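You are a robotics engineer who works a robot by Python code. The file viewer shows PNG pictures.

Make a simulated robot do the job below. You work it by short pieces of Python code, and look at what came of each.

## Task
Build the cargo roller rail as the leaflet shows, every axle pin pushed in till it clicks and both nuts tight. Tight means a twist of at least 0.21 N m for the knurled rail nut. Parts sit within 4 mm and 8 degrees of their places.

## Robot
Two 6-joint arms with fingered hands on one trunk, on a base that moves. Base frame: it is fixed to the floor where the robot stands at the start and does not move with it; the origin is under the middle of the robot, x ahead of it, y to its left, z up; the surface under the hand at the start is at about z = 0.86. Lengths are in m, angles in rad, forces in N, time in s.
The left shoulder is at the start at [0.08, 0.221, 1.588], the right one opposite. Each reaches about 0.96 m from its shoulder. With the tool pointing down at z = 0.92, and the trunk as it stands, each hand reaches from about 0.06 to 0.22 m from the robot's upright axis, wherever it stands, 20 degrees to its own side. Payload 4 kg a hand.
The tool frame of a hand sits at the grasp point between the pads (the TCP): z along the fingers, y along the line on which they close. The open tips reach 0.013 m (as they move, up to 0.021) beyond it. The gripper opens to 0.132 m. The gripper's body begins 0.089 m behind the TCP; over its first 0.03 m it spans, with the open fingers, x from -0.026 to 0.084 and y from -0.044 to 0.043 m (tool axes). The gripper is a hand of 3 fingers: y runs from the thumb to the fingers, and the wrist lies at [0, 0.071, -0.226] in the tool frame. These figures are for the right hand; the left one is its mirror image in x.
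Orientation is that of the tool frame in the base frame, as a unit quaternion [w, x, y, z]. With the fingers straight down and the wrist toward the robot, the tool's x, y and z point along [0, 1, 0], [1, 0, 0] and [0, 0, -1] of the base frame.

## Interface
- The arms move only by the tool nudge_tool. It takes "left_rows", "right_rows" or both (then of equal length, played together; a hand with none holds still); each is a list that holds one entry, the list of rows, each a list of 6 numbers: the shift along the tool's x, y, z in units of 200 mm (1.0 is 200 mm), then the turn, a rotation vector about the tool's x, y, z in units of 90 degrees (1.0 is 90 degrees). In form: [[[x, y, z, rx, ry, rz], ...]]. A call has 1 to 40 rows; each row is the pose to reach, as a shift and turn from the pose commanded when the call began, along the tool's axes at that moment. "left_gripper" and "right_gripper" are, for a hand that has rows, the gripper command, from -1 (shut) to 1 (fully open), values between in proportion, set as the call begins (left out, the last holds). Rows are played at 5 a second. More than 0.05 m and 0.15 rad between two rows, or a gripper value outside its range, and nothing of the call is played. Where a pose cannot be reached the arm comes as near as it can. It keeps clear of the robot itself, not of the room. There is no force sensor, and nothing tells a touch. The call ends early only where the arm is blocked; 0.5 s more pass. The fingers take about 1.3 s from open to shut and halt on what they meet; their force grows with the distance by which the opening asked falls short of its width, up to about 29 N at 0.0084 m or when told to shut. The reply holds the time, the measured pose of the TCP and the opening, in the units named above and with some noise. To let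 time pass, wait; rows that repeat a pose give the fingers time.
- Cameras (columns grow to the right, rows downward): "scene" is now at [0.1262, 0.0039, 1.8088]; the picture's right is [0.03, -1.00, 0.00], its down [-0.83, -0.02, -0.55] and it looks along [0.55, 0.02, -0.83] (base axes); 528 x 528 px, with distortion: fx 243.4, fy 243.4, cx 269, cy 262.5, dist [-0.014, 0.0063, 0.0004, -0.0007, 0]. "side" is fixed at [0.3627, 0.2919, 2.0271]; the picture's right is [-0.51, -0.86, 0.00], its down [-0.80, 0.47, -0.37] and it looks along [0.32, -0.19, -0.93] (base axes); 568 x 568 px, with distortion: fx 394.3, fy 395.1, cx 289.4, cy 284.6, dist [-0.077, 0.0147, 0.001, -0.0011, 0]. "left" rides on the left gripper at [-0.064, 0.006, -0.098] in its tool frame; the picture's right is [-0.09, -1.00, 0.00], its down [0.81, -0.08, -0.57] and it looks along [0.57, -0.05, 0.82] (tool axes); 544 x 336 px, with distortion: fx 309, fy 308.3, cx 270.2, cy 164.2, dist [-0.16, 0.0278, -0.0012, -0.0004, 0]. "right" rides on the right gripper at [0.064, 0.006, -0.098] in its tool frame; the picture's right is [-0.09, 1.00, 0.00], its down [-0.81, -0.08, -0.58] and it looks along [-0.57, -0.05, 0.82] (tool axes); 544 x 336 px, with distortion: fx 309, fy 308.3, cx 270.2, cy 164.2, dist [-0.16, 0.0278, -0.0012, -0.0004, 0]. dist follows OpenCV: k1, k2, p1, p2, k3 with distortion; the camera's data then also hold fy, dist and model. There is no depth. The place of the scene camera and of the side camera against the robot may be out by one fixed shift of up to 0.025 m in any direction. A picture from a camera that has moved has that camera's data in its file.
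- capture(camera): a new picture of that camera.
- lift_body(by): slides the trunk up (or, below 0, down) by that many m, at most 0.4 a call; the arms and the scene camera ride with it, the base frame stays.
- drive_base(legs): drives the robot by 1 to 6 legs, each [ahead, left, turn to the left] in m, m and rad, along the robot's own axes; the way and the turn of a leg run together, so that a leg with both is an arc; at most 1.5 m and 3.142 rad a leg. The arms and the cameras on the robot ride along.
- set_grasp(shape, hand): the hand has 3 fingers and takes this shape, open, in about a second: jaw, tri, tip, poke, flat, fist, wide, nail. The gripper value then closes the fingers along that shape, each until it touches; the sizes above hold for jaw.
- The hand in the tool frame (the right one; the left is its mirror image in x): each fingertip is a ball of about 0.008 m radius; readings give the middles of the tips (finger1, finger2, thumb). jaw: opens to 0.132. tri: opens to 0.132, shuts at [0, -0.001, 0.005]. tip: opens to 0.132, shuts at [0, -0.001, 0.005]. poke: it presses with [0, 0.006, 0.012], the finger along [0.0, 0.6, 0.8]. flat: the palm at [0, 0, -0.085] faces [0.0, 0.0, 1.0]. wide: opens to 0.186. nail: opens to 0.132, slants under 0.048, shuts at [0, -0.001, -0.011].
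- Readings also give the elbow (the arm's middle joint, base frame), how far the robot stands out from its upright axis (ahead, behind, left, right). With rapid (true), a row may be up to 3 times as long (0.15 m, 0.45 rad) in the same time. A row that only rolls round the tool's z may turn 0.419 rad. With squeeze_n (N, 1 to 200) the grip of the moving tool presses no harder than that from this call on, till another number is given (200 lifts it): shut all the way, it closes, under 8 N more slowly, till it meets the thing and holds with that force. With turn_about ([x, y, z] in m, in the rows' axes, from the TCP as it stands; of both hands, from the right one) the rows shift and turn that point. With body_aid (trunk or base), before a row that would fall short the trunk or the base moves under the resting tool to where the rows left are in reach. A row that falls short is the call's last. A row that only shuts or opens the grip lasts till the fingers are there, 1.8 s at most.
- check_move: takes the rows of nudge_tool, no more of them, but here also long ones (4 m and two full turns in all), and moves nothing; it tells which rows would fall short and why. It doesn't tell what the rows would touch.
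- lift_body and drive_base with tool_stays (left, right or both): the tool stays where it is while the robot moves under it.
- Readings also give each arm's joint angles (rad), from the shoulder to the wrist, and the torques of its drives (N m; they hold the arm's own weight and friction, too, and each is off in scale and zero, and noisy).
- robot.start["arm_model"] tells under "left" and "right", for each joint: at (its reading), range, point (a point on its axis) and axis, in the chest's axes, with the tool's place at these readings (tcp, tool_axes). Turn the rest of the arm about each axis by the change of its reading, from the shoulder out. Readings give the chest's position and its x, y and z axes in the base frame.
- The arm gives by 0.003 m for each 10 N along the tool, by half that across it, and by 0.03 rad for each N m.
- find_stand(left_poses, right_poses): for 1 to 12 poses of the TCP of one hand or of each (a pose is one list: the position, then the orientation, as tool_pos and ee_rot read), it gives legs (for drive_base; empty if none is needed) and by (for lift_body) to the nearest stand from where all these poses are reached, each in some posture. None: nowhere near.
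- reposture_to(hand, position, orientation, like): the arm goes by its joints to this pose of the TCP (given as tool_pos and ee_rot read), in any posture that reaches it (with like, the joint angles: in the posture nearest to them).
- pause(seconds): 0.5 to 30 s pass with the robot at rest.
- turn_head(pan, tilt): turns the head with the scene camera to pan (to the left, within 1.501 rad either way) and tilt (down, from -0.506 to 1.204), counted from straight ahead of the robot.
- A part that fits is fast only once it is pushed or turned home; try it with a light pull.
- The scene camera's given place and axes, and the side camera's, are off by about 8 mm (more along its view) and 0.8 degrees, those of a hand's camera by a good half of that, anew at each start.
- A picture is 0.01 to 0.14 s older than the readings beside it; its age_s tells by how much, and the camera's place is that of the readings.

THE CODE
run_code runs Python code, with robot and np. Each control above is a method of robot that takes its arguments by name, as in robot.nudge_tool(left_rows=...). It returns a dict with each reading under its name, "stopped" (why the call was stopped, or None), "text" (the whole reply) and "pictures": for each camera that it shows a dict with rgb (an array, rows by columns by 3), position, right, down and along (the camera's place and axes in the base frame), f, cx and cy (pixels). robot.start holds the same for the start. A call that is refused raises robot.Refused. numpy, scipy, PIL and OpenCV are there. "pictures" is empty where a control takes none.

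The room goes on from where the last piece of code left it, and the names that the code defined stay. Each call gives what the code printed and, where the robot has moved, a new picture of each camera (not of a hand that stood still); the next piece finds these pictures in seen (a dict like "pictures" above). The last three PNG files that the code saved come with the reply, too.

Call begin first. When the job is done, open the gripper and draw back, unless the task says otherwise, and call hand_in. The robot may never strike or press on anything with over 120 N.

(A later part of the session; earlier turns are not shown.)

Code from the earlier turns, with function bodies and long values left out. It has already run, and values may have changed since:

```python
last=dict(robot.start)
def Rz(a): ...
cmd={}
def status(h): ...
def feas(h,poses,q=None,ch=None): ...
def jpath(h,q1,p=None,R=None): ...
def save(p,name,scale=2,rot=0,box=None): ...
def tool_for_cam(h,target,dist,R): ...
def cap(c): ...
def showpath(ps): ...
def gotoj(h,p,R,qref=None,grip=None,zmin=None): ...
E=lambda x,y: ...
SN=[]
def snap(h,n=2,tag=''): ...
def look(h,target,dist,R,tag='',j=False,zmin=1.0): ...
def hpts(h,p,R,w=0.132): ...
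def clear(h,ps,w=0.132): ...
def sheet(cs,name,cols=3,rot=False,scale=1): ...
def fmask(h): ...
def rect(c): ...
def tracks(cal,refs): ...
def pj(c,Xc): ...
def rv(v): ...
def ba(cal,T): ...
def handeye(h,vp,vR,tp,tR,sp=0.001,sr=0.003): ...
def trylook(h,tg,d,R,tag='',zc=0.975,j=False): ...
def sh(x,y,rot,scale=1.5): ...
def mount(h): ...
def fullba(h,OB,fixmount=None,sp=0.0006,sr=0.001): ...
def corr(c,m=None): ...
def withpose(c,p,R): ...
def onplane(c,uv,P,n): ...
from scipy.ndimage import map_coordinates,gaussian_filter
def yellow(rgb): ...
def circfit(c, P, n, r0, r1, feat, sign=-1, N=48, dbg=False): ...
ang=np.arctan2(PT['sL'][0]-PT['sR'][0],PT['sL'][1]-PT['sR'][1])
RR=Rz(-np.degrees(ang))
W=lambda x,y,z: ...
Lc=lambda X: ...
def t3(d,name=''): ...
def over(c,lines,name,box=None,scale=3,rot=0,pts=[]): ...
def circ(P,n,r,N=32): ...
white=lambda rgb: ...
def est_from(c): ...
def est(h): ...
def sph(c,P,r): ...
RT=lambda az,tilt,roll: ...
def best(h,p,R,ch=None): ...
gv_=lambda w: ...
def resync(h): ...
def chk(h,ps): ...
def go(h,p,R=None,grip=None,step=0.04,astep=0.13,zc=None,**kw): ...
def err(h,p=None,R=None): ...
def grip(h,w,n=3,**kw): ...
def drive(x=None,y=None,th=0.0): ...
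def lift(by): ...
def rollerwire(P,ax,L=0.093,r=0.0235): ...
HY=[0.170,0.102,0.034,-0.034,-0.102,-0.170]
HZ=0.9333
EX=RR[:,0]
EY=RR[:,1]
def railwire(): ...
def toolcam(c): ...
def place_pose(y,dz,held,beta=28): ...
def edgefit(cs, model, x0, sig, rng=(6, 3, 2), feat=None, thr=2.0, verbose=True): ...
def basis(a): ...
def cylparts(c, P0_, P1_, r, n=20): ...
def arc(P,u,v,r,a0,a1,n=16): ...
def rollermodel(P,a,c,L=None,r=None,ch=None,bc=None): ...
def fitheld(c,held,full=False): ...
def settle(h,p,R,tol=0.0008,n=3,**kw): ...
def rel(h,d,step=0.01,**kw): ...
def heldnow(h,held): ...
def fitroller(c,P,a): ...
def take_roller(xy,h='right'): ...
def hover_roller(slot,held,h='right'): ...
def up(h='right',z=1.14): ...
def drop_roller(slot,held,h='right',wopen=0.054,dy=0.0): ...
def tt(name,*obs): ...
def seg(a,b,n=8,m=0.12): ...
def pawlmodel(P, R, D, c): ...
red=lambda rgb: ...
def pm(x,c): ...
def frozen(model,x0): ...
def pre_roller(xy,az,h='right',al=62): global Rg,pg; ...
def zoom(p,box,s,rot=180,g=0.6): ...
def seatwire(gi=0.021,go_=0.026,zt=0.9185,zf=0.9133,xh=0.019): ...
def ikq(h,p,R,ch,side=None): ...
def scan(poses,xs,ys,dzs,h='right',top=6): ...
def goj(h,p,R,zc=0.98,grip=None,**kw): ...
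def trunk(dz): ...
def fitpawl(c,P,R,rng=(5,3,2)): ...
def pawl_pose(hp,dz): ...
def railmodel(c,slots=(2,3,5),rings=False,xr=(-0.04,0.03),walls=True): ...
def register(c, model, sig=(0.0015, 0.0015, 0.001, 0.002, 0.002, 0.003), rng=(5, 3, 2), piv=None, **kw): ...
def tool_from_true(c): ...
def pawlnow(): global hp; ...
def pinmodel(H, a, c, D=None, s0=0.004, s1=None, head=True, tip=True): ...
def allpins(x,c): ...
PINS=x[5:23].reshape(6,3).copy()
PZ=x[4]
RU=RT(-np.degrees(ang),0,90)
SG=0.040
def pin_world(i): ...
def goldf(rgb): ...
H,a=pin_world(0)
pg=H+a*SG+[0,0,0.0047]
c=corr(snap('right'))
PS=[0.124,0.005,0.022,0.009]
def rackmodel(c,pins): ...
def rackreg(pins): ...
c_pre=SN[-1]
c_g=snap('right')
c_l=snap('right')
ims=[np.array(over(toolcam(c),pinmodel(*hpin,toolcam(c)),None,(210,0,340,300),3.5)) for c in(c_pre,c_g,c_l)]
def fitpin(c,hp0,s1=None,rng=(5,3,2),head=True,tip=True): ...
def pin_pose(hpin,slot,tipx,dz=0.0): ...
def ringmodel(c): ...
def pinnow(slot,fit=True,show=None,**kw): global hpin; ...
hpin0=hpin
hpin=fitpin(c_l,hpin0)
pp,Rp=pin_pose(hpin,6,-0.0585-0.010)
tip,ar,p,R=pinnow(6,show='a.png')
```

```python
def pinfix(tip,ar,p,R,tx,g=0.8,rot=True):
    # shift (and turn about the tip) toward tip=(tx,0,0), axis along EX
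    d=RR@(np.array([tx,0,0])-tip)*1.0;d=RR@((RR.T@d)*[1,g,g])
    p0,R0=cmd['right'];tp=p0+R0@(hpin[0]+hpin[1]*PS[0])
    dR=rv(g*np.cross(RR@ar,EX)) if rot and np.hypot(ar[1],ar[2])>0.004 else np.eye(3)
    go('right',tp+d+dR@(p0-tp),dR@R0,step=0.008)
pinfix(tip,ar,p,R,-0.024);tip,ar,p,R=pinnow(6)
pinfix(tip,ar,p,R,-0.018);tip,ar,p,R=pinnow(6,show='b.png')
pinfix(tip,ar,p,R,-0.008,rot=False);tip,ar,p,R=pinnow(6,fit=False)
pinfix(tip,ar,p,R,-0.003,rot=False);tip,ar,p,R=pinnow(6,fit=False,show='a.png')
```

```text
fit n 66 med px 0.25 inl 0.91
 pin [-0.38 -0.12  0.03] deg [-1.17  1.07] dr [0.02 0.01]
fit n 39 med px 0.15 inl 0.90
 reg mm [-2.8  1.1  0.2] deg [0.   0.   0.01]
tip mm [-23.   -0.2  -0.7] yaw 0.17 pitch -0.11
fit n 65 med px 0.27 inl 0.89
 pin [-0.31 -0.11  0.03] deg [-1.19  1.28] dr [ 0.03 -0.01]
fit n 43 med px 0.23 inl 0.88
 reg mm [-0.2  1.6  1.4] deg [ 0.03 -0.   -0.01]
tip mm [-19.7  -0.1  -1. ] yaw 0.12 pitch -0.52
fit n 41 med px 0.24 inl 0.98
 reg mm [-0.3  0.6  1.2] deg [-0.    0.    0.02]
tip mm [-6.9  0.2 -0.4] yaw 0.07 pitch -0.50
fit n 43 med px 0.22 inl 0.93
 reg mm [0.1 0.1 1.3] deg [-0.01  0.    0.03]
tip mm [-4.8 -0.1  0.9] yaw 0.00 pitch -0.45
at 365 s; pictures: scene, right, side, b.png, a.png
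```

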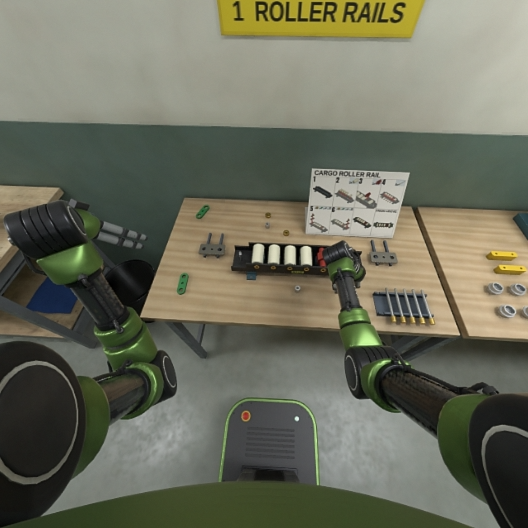

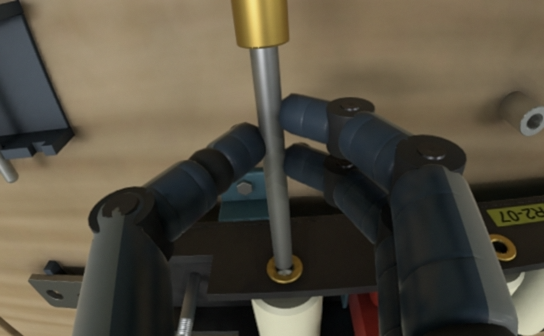

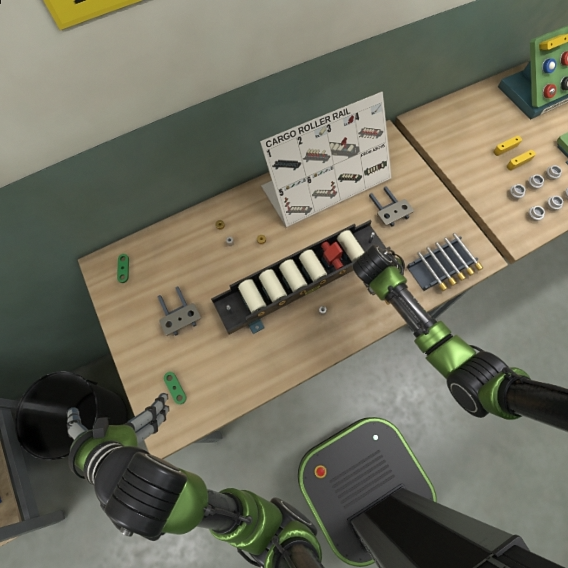

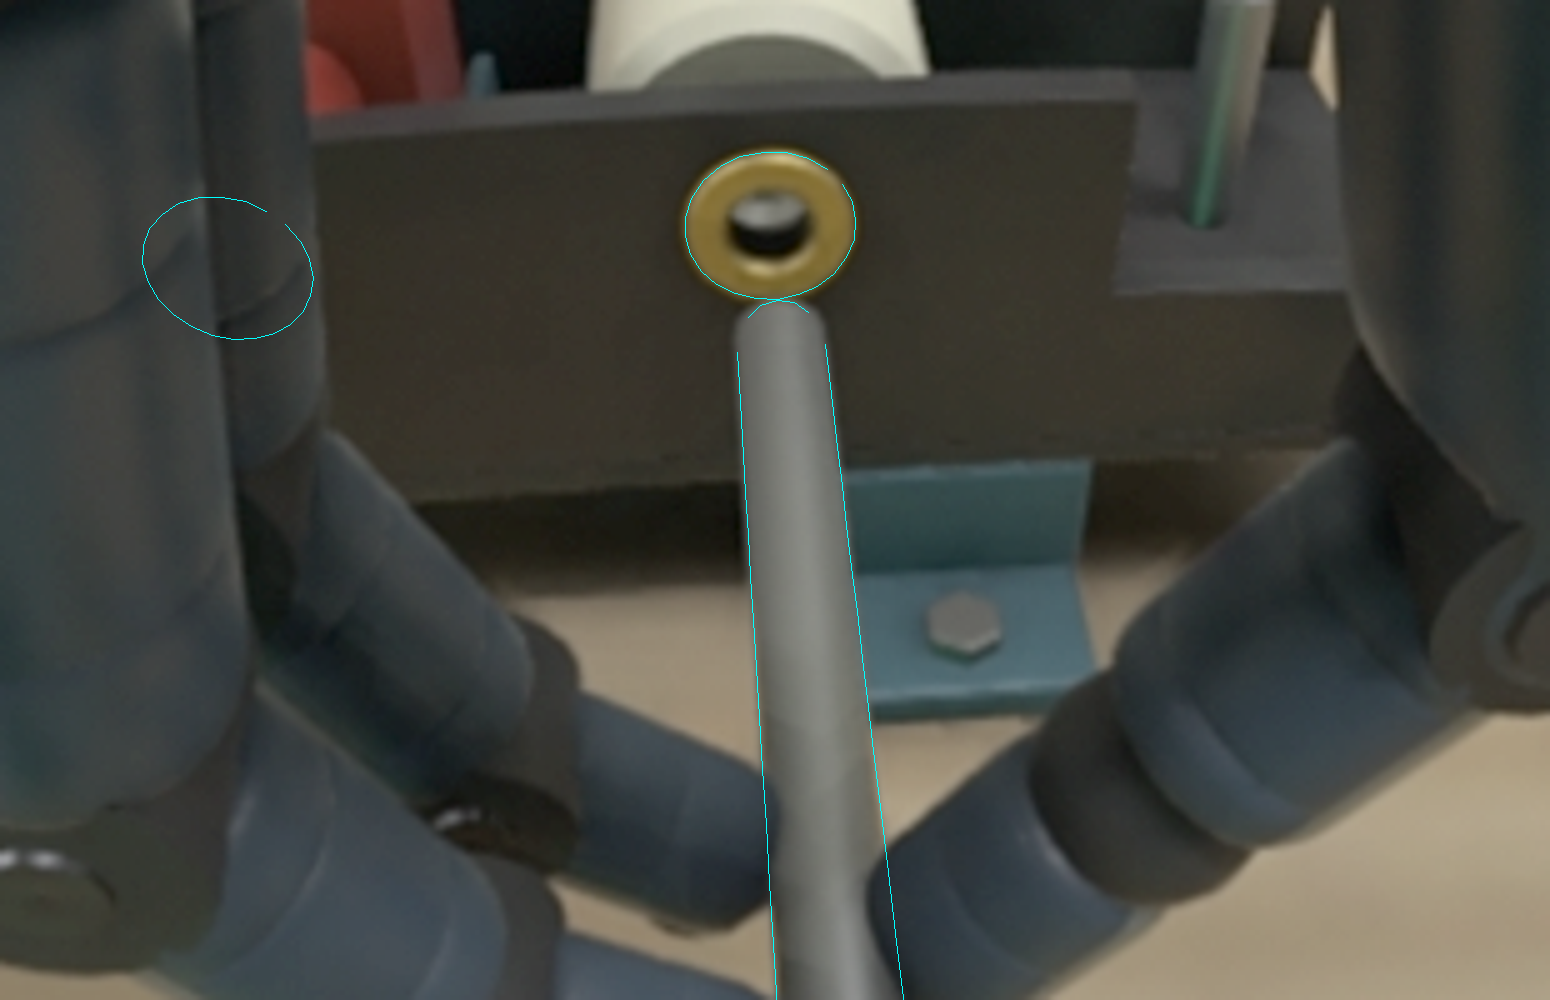

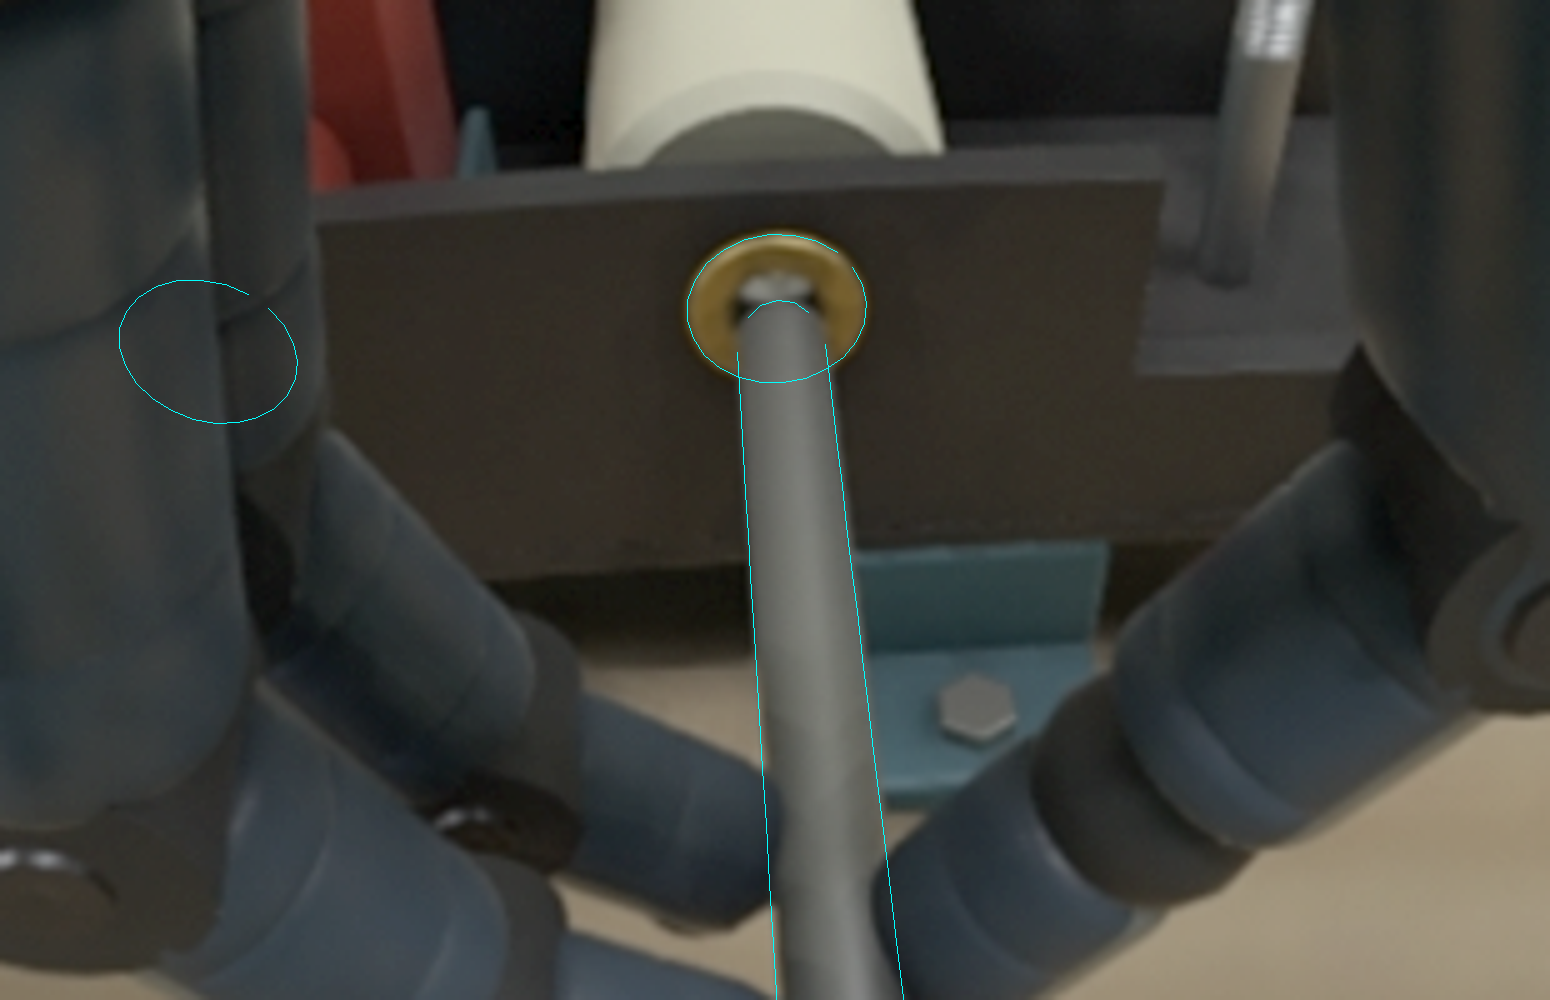

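```python
def shoulder_v(c):
    g=goldf(c['rgb']);col=g[:110,255:275].mean(1);d=np.diff(gaussian_filter(col,0.7));k=d.argmin()
    return k+0.5+0.5*(d[k-1]-d[k+1])/(d[k-1]-2*d[k]+d[k+1])
v0=shoulder_v(SN[-1])
rel('right',EX*0.014+[0,0,-0.0002],step=0.002);tip,ar,p,R=pinnow(6,fit=False,show='a.png');print(v0,shoulder_v(SN[-1]));err('right')
```

```text
fit n 50 med px 0.24 inl 1.00
 reg mm [-0.9  0.5  1. ] deg [-0.01  0.    0.05]
tip mm [9.8 1.  0.5] yaw 0.08 pitch -0.43
46.81914738731472 47.50792621458427
right at [ 0.5999 -0.1262  0.9398] err mm [-1.3  0.5 -0.5] deg [-0.08 -0.09  0.03] w 0.0059 q [-0.08  0.31  0.    1.21 -0.7  -1.56 -1.47]
at 367 s; pictures: scene, right, side, a.png
```

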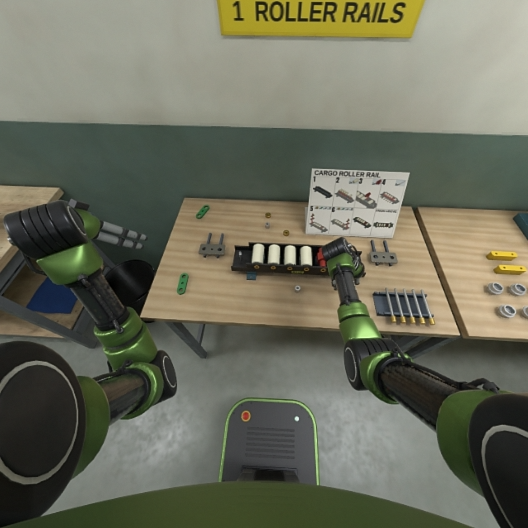

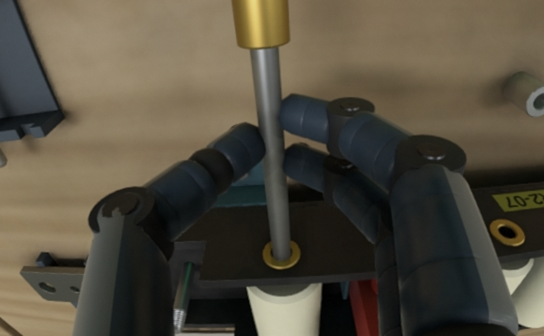

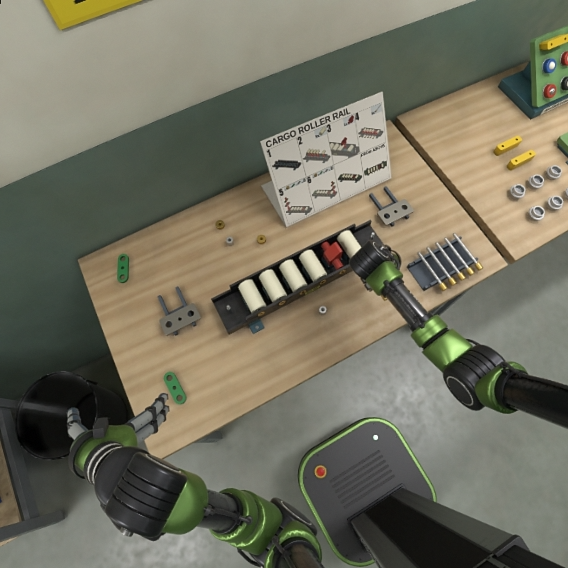

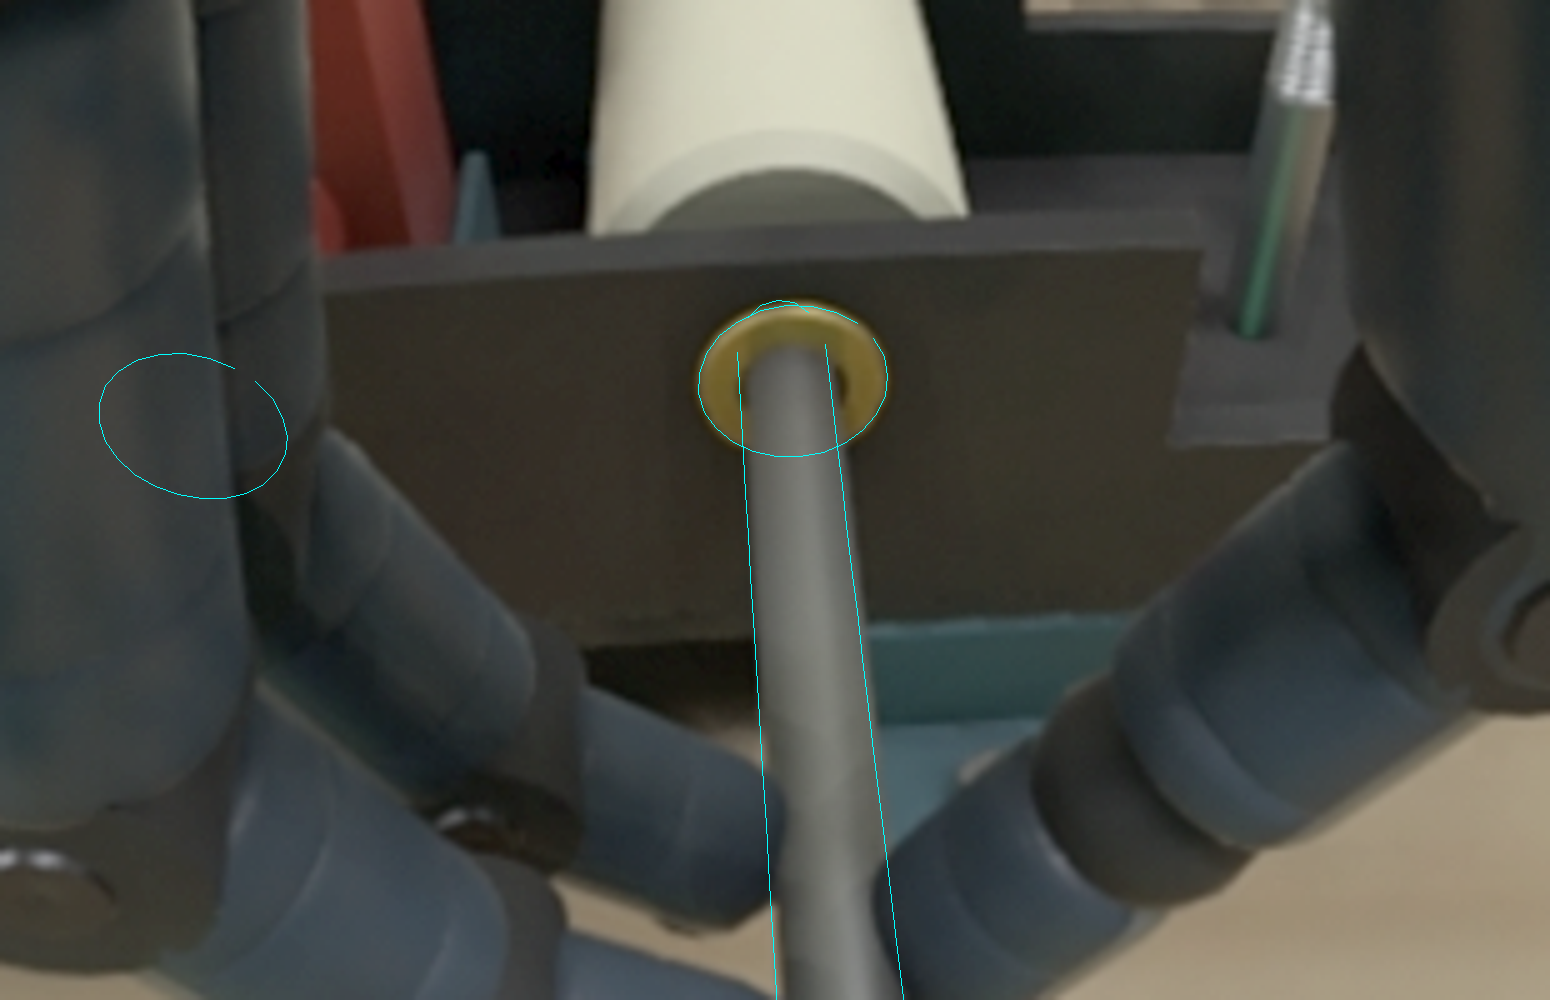

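```python
def feed(slot,to,stepx=0.016,show='a.png'):
    global tip,ar,p,R
    v0=shoulder_v(SN[-1])
    for k in range(8):
        s=-hpin[0][0]/hpin[1][0];gp=Lc(p+R@(hpin[0]+hpin[1]*s))-[0,HY[slot-1],HZ]
        dx=min(stepx,to-tip[0])
        if dx<0.003: break
        rel('right',EX*dx-0.6*EY*gp[1]-[0,0,0.4*gp[2]],step=0.004)
        tip,ar,p,R=pinnow(slot,fit=False,show=show);v=shoulder_v(SN[-1]);print('  grip point',np.round(gp[1:]*1000,1),'slip px %.1f'%(v-v0))
        if v-v0<-6: print('SLIP');return False
    return True
feed(6,0.058)
over(corr(SN[-1]),[],'a.png',None,2.5,1)
```

```text
fit n 50 med px 0.24 inl 0.98
 reg mm [-0.6 -0.2  0.7] deg [-0.01  0.    0.06]
tip mm [25.4 -0.7 -0.6] yaw 0.11 pitch -0.50
  grip point [0.9 1.1] slip px -0.3
fit n 43 med px 0.20 inl 1.00
 reg mm [-0.5  0.6  1. ] deg [ 0.01 -0.   -0.01]
tip mm [41.5  0.4 -0.8] yaw 0.01 pitch -0.56
  grip point [-0.9  0.1] slip px -0.2
fit n 41 med px 0.25 inl 0.80
 reg mm [-1.   0.5 -0.3] deg [-0.  0.  0.]
tip mm [58.5  0.3 -0.4] yaw 0.07 pitch -0.58
  grip point [0.4 0. ] slip px 0.0
at 371 s; pictures: scene, right, side, a.png
```

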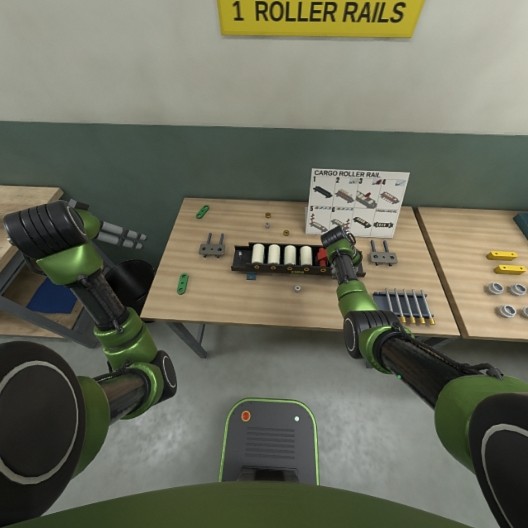

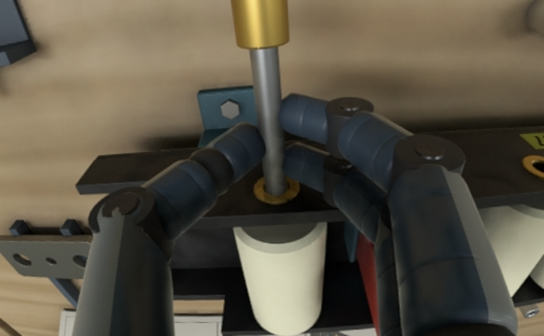

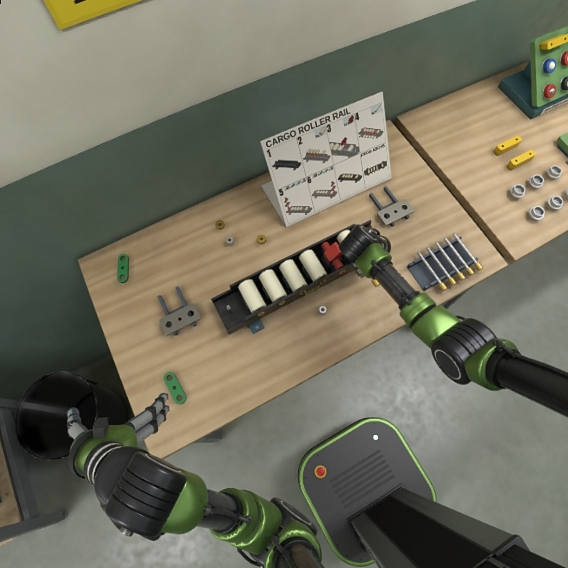

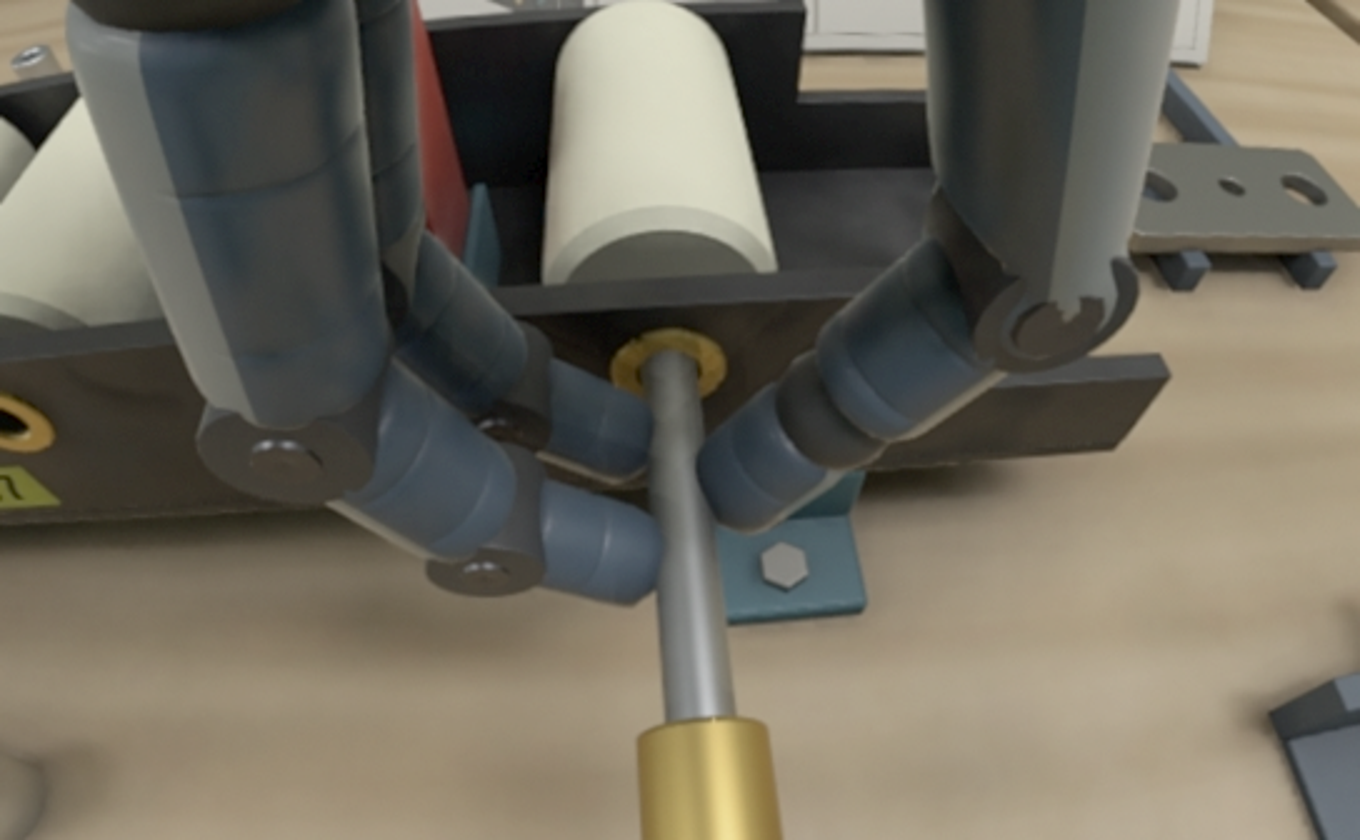

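```python
print(grip('right',0.028,4))
rel('right',[-0.004,0,0.03],step=0.015);rel('right',[-0.045,0,0.005],step=0.03,grip=gv_(0.08))
def pinstate(slot,depth,name='a.png',sd=0.004,box=None):
    c=snap('right');cr=register(corr(c),ringmodel,sig=(.002,.002,.001,.001,.001,.002),rng=(5,3,2),feat=yellow,thr=3)
    O=W(-0.0585,HY[slot-1],HZ)
    def un(x):
        a=RR@[1,x[1],x[2]];a/=np.linalg.norm(a);return O-a*(PS[0]-depth-x[0]),a
    m=lambda x,c:pinmodel(*un(x),c,s1=max(0.005,PS[0]-depth-0.008),tip=False)
    x=edgefit([cr],m,[0,0,0],[sd,.01,.01],rng=(8,4,2),thr=1.5)
    print('depth %.1f yaw %.2f pitch %.2f'%((depth+x[0])*1000,np.degrees(x[1]),np.degrees(x[2])))
    if name: over(cr,ringmodel(cr)+m(x,cr),name,box,2.5 if box is None else 5,1)
    return depth+x[0],un(x),cr
dep,(H,a),cr=pinstate(6,0.058)
```

```text
0.0283
fit n 51 med px 0.22 inl 0.96
 reg mm [-0.9  1.2 -0.6] deg [-0.01  0.01  0.05]
fit n 70 med px 0.23 inl 0.96
depth 58.7 yaw -0.29 pitch 0.30
at 375 s; pictures: scene, right, side, a.png
```

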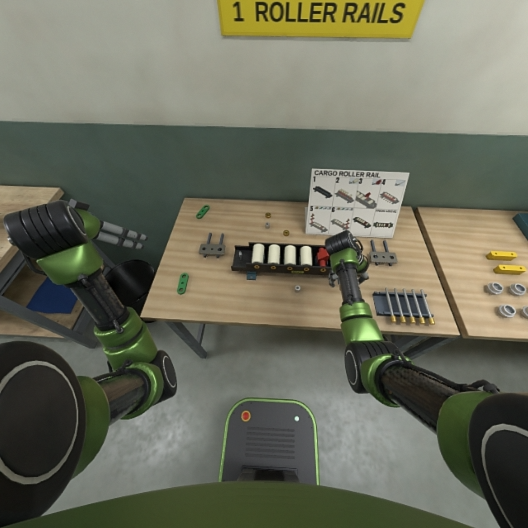

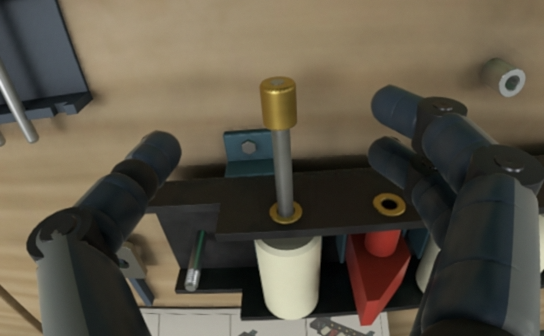

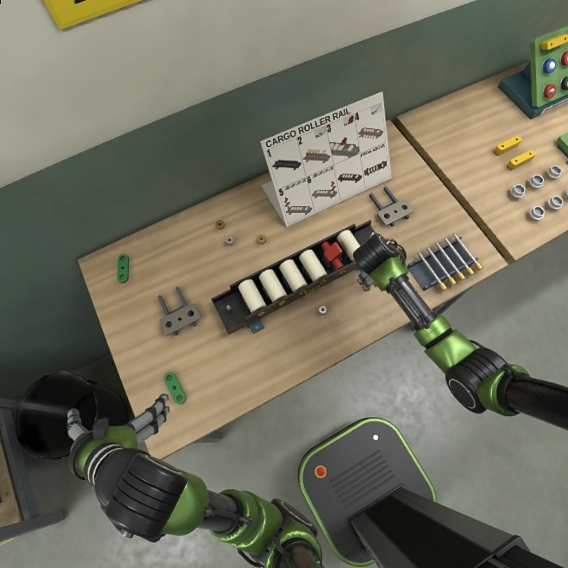

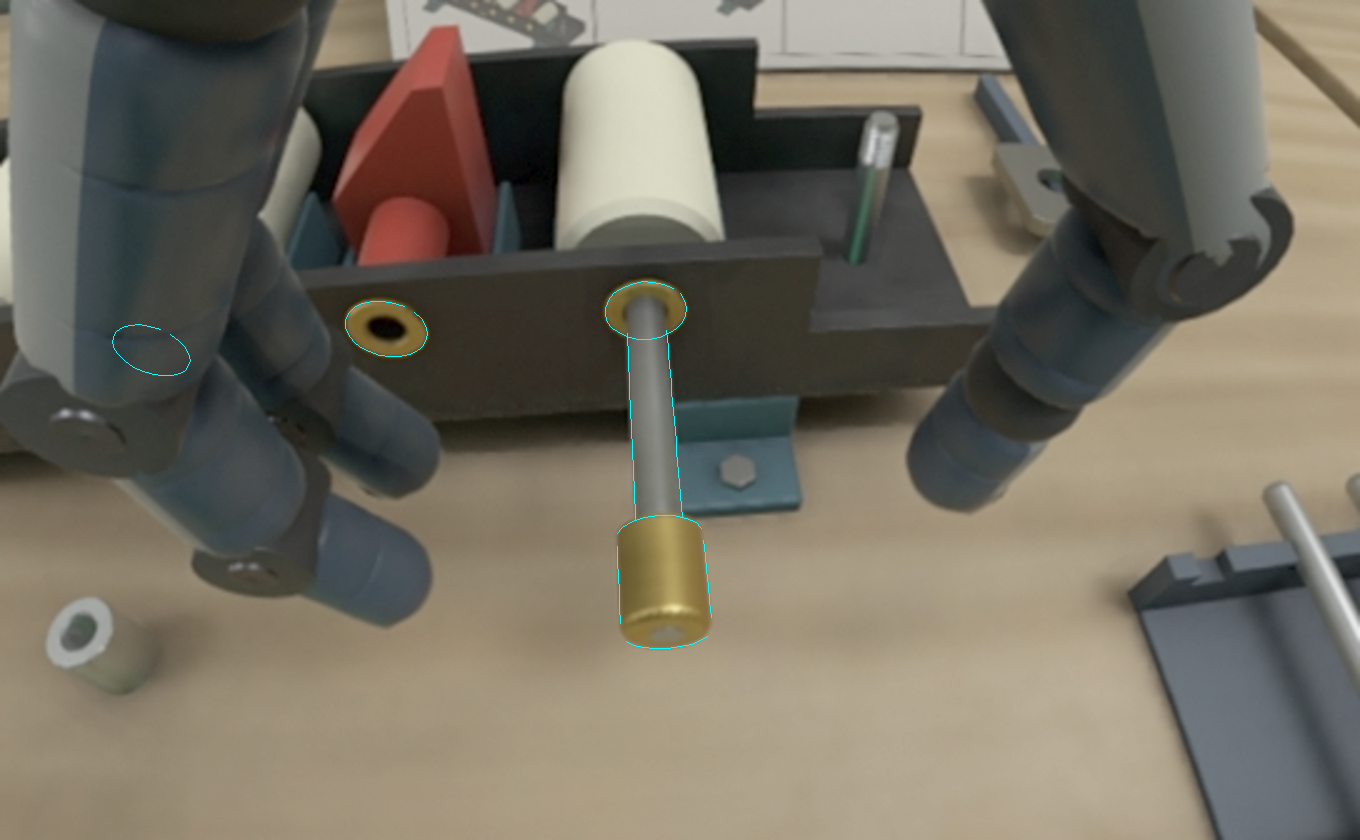

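```python
RPU=RT(-np.degrees(ang),25,90)
def pushpose(slot,depth,dz=0.0):
    f2=np.array([-0.012,0.008,0.005])
    return W(-0.0585-(PS[0]-depth)-PS[2]-0.008,HY[slot-1],HZ+dz)-RPU@f2
def toolnow():
    c=snap('right');cr=register(corr(c),ringmodel,sig=(.002,.002,.001,.001,.001,.002),rng=(5,3,2),feat=yellow,thr=3);return tool_from_true(cr),cr
def f2now(slot):
    (p,R),cr=toolnow();f=Lc(p+R@np.array(last['right_fingertips'][1]))
    d=f[0]+0.008+PS[2]+PS[0]+0.0585;print('f2 depth %.1f y %.1f z %.1f'%(d*1000,(f[1]-HY[slot-1])*1000,(f[2]-HZ)*1000),last['right_fingertips'][1],last['right_joint torques']);return np.array([d,f[1]-HY[slot-1],f[2]-HZ]),cr
go('right',pushpose(6,dep-0.012,0.035),RPU,grip=-1);resync('right')
go('right',pushpose(6,dep-0.010),RPU,step=0.015);f,cr=f2now(6);save(cr,'b.png',2,180)
rel('right',EX*(0.080-f[0])-EY*f[1]-[0,0,f[2]],step=0.004);f,cr=f2now(6)
rel('right',EX*(0.105-f[0])-0.6*EY*f[1]-[0,0,0.6*f[2]],step=0.004);f,cr=f2now(6)
over(cr,ringmodel(cr),'a.png',None,2.5,1)
```

```text
fit n 44 med px 0.20 inl 0.89
 reg mm [ 0.1  0.8 -0.4] deg [-0.01  0.01 -0.03]
f2 depth 48.0 y 3.2 z 0.3 [-0.012, 0.0118, 0.0056] [-0.51, 7.59, -0.09, 7.26, -0.73, 0.12, 0.19]
fit n 50 med px 0.23 inl 0.94
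 reg mm [-1.8  1.7  1.7] deg [0.   0.   0.01]
f2 depth 74.1 y -8.7 z 0.2 [-0.0118, 0.0032, 0.0031] [1.26, 15.45, -0.16, 9.96, -1.3, 2.03, 1.14]
fit n 50 med px 0.24 inl 0.94
 reg mm [-1.   0.8 -0.5] deg [-0.03  0.01  0.09]
f2 depth 103.9 y -5.2 z -0.4 [-0.0111, 0.0023, 0.0017] [-1.43, 17.14, -0.02, 10.21, -0.32, 2.34, 1.01]
at 382 s; pictures: scene, right, side, b.png, a.png
```

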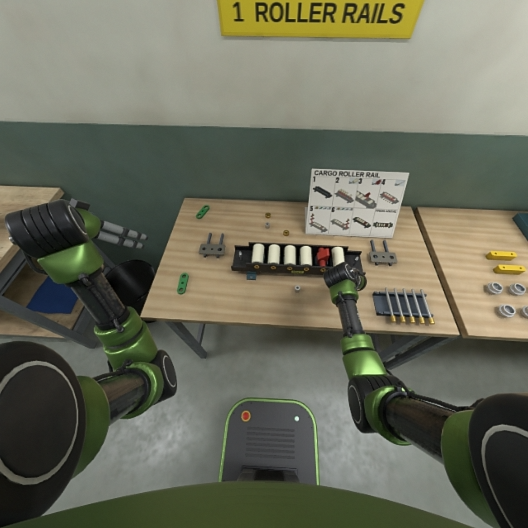

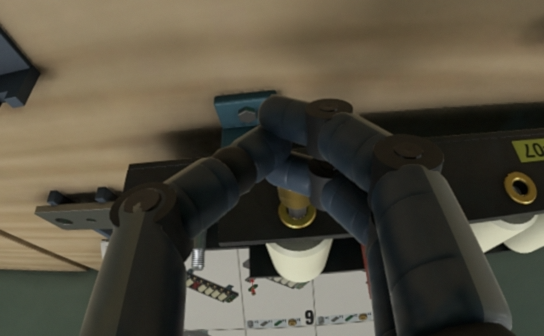

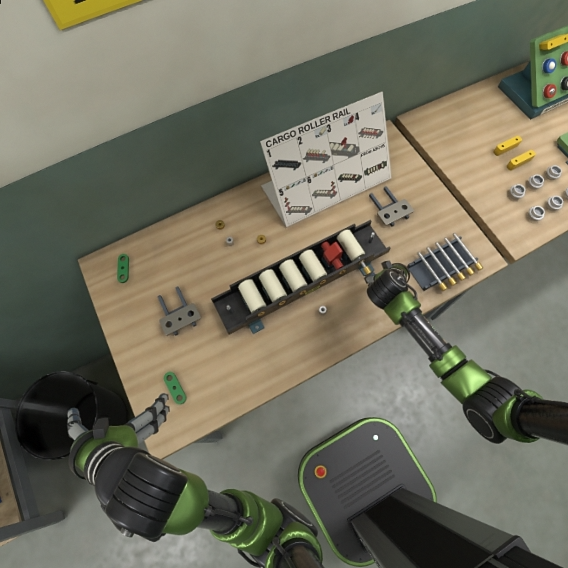

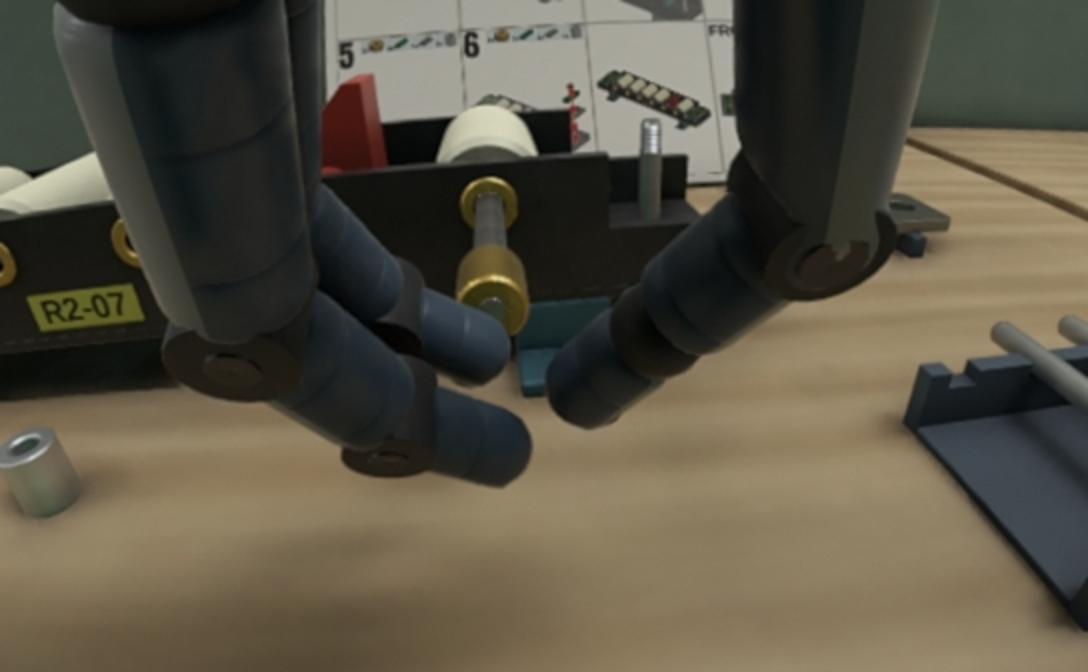

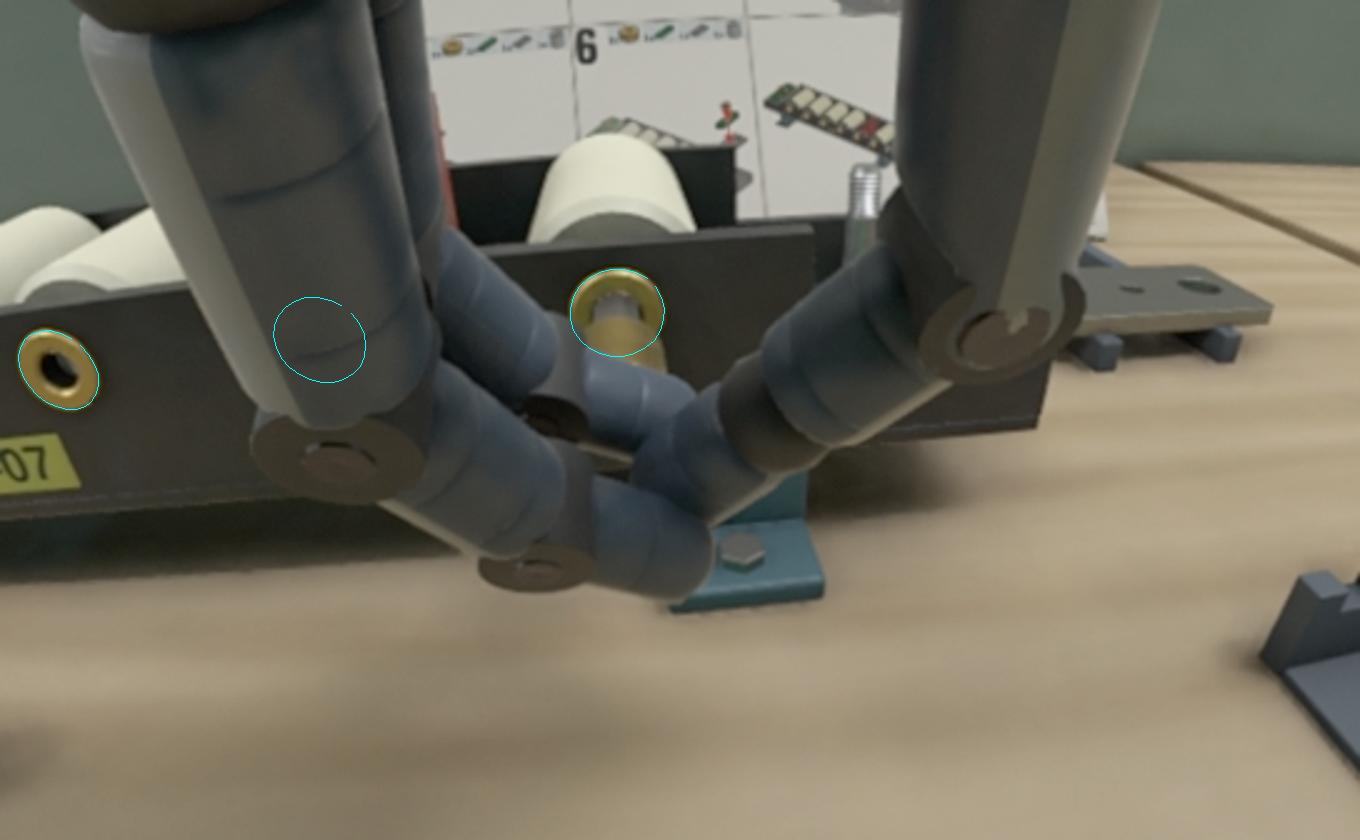

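```python
c0=cmd['right'][0].copy();f0=f.copy()
for k in range(1,6):
    rel('right',EX*0.004+(EY*0.001 if k<4 else 0),step=0.002);print('cmd depth %.1f'%((f0[0]+0.004*k)*1000));f,cr=f2now(6)
    if f0[0]+0.004*k-f[0]>0.006: break
over(cr,ringmodel(cr),'a.png',None,2.5,1)
```

```text
cmd depth 107.9
fit n 48 med px 0.12 inl 0.92
 reg mm [-1.4  0.8  1.9] deg [0.   0.   0.01]
f2 depth 107.8 y -4.9 z -0.2 [-0.0111, 0.0023, 0.0017] [-1.81, 17.76, 0.28, 10.11, -0.41, 2.5, 1.08]
cmd depth 111.9
fit n 42 med px 0.22 inl 0.98
 reg mm [-0.6 -0.1 -0. ] deg [-0.03  0.    0.06]
f2 depth 110.9 y -4.4 z -0.2 [-0.0111, 0.0023, 0.0017] [-2.5, 18.12, 0.05, 10.76, -0.23, 2.51, 1.06]
cmd depth 115.9
fit n 40 med px 0.17 inl 0.90
 reg mm [-2.5  0.   0.9] deg [-0.    0.    0.01]
f2 depth 116.0 y -4.6 z -0.3 [-0.012, 0.0012, 0.0014] [-2.57, 19.52, -0.01, 10.82, -0.23, 3.03, 1.23]
cmd depth 119.9
fit n 35 med px 0.20 inl 0.97
 reg mm [-1.6  0.6  0.7] deg [-0.02  0.    0.05]
f2 depth 120.4 y -4.6 z -0.2 [-0.012, 0.0012, 0.0014] [-1.59, 18.28, 0.2, 10.78, -0.42, 2.73, 1.14]
cmd depth 123.9
fit n 35 med px 0.21 inl 0.97
 reg mm [-1.4  1.3  0.8] deg [-0.01  0.    0.02]
f2 depth 123.8 y -4.4 z -0.3 [-0.012, 0.0012, 0.0014] [-2.57, 19.27, 0.09, 10.64, -0.24, 2.73, 1.19]
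at 386 s; pictures: scene, right, side, a.png
```

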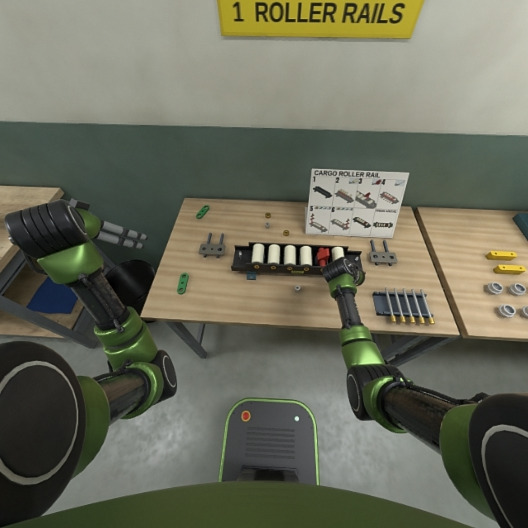

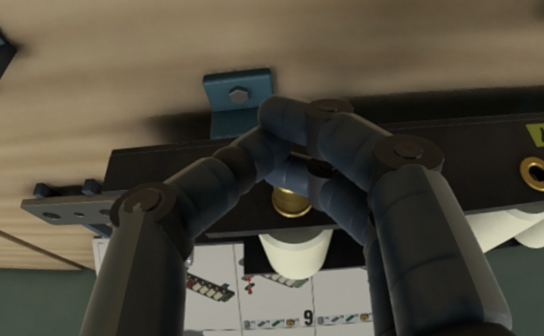

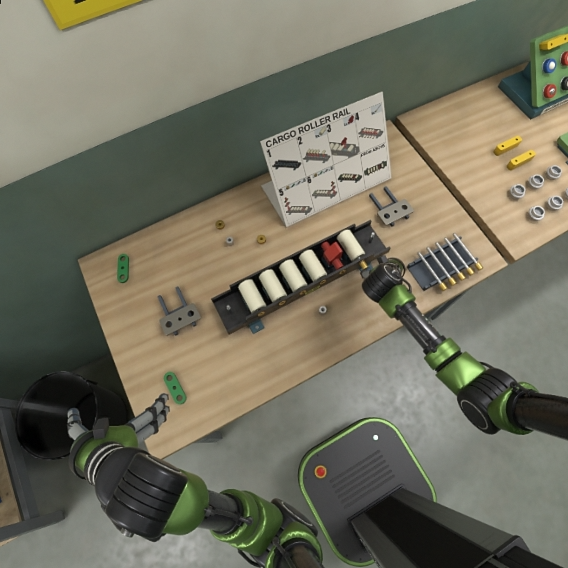

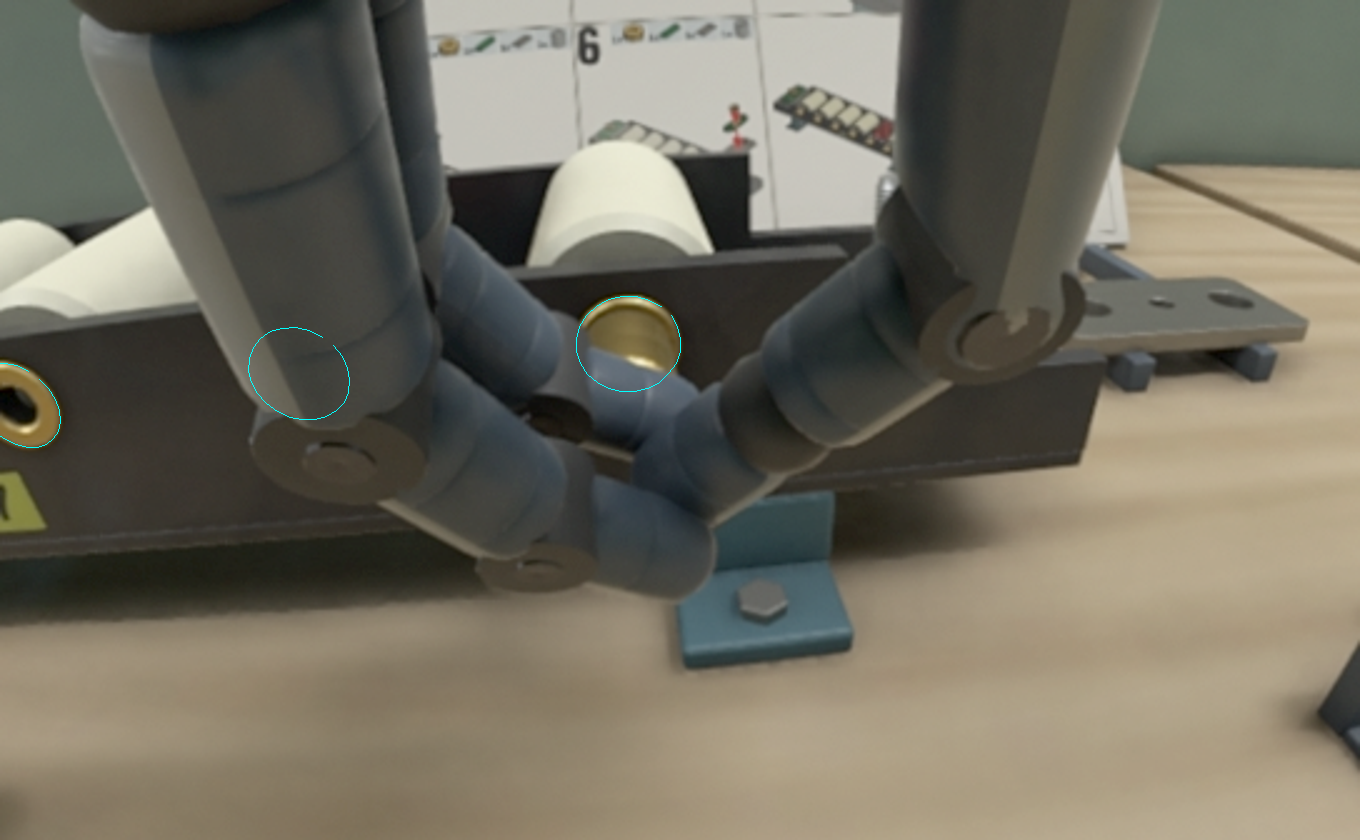

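```python
for k in range(1,4):
    rel('right',EX*0.002,step=0.001);print('cmd depth %.1f'%((f0[0]+0.020+0.002*k)*1000));f,cr=f2now(6)
    if last['right_joint torques'][5]>5.5: break
rel('right',-EX*0.02,step=0.01);f,cr=f2now(6)
go('right',W(-0.10,HY[5],0.99),RT(-1.85,10,90),grip=gv_(0.09))
go('right',W(-0.035,HY[5],1.0),RT(-1.85,0,90))
dep,(H,a),cr=pinstate(6,0.123,box=(170,0,390,150))
```

```text
cmd depth 125.9
fit n 35 med px 0.21 inl 0.91
 reg mm [-1.6 -0.2  0.5] deg [-0.01  0.    0.02]
f2 depth 125.7 y -4.6 z -0.4 [-0.012, 0.0012, 0.0014] [-1.62, 18.97, -0.04, 10.39, -0.45, 2.68, 1.12]
cmd depth 127.9
fit n 35 med px 0.23 inl 0.89
 reg mm [-1.8 -0.1  0.2] deg [-0.03  0.    0.04]
f2 depth 126.0 y -4.7 z -0.3 [-0.012, 0.0012, 0.0014] [-1.48, 21.08, -0.3, 11.17, -0.57, 3.18, 1.36]
cmd depth 129.9
fit n 36 med px 0.22 inl 0.89
 reg mm [-0.9  0.6 -0.8] deg [-0.04  0.01  0.05]
f2 depth 125.8 y -4.6 z -0.4 [-0.012, 0.0012, 0.0014] [-1.67, 22.83, 0.23, 11.97, -0.62, 3.69, 1.6]
fit n 51 med px 0.22 inl 0.90
 reg mm [-1.1  0.6  0.5] deg [0.03 0.   0.  ]
f2 depth 115.4 y -1.2 z 1.6 [-0.0124, 0.0026, 0.0025] [0.28, 11.22, -0.1, 7.22, -0.64, 0.11, 0.21]
fit n 68 med px 0.51 inl 0.65
 reg mm [0.4 0.7 1.1] deg [0.   0.02 0.06]
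fit n 36 med px 0.79 inl 0.47
depth 122.5 yaw -1.45 pitch 0.10
at 393 s; pictures: scene, right, side, a.png
```

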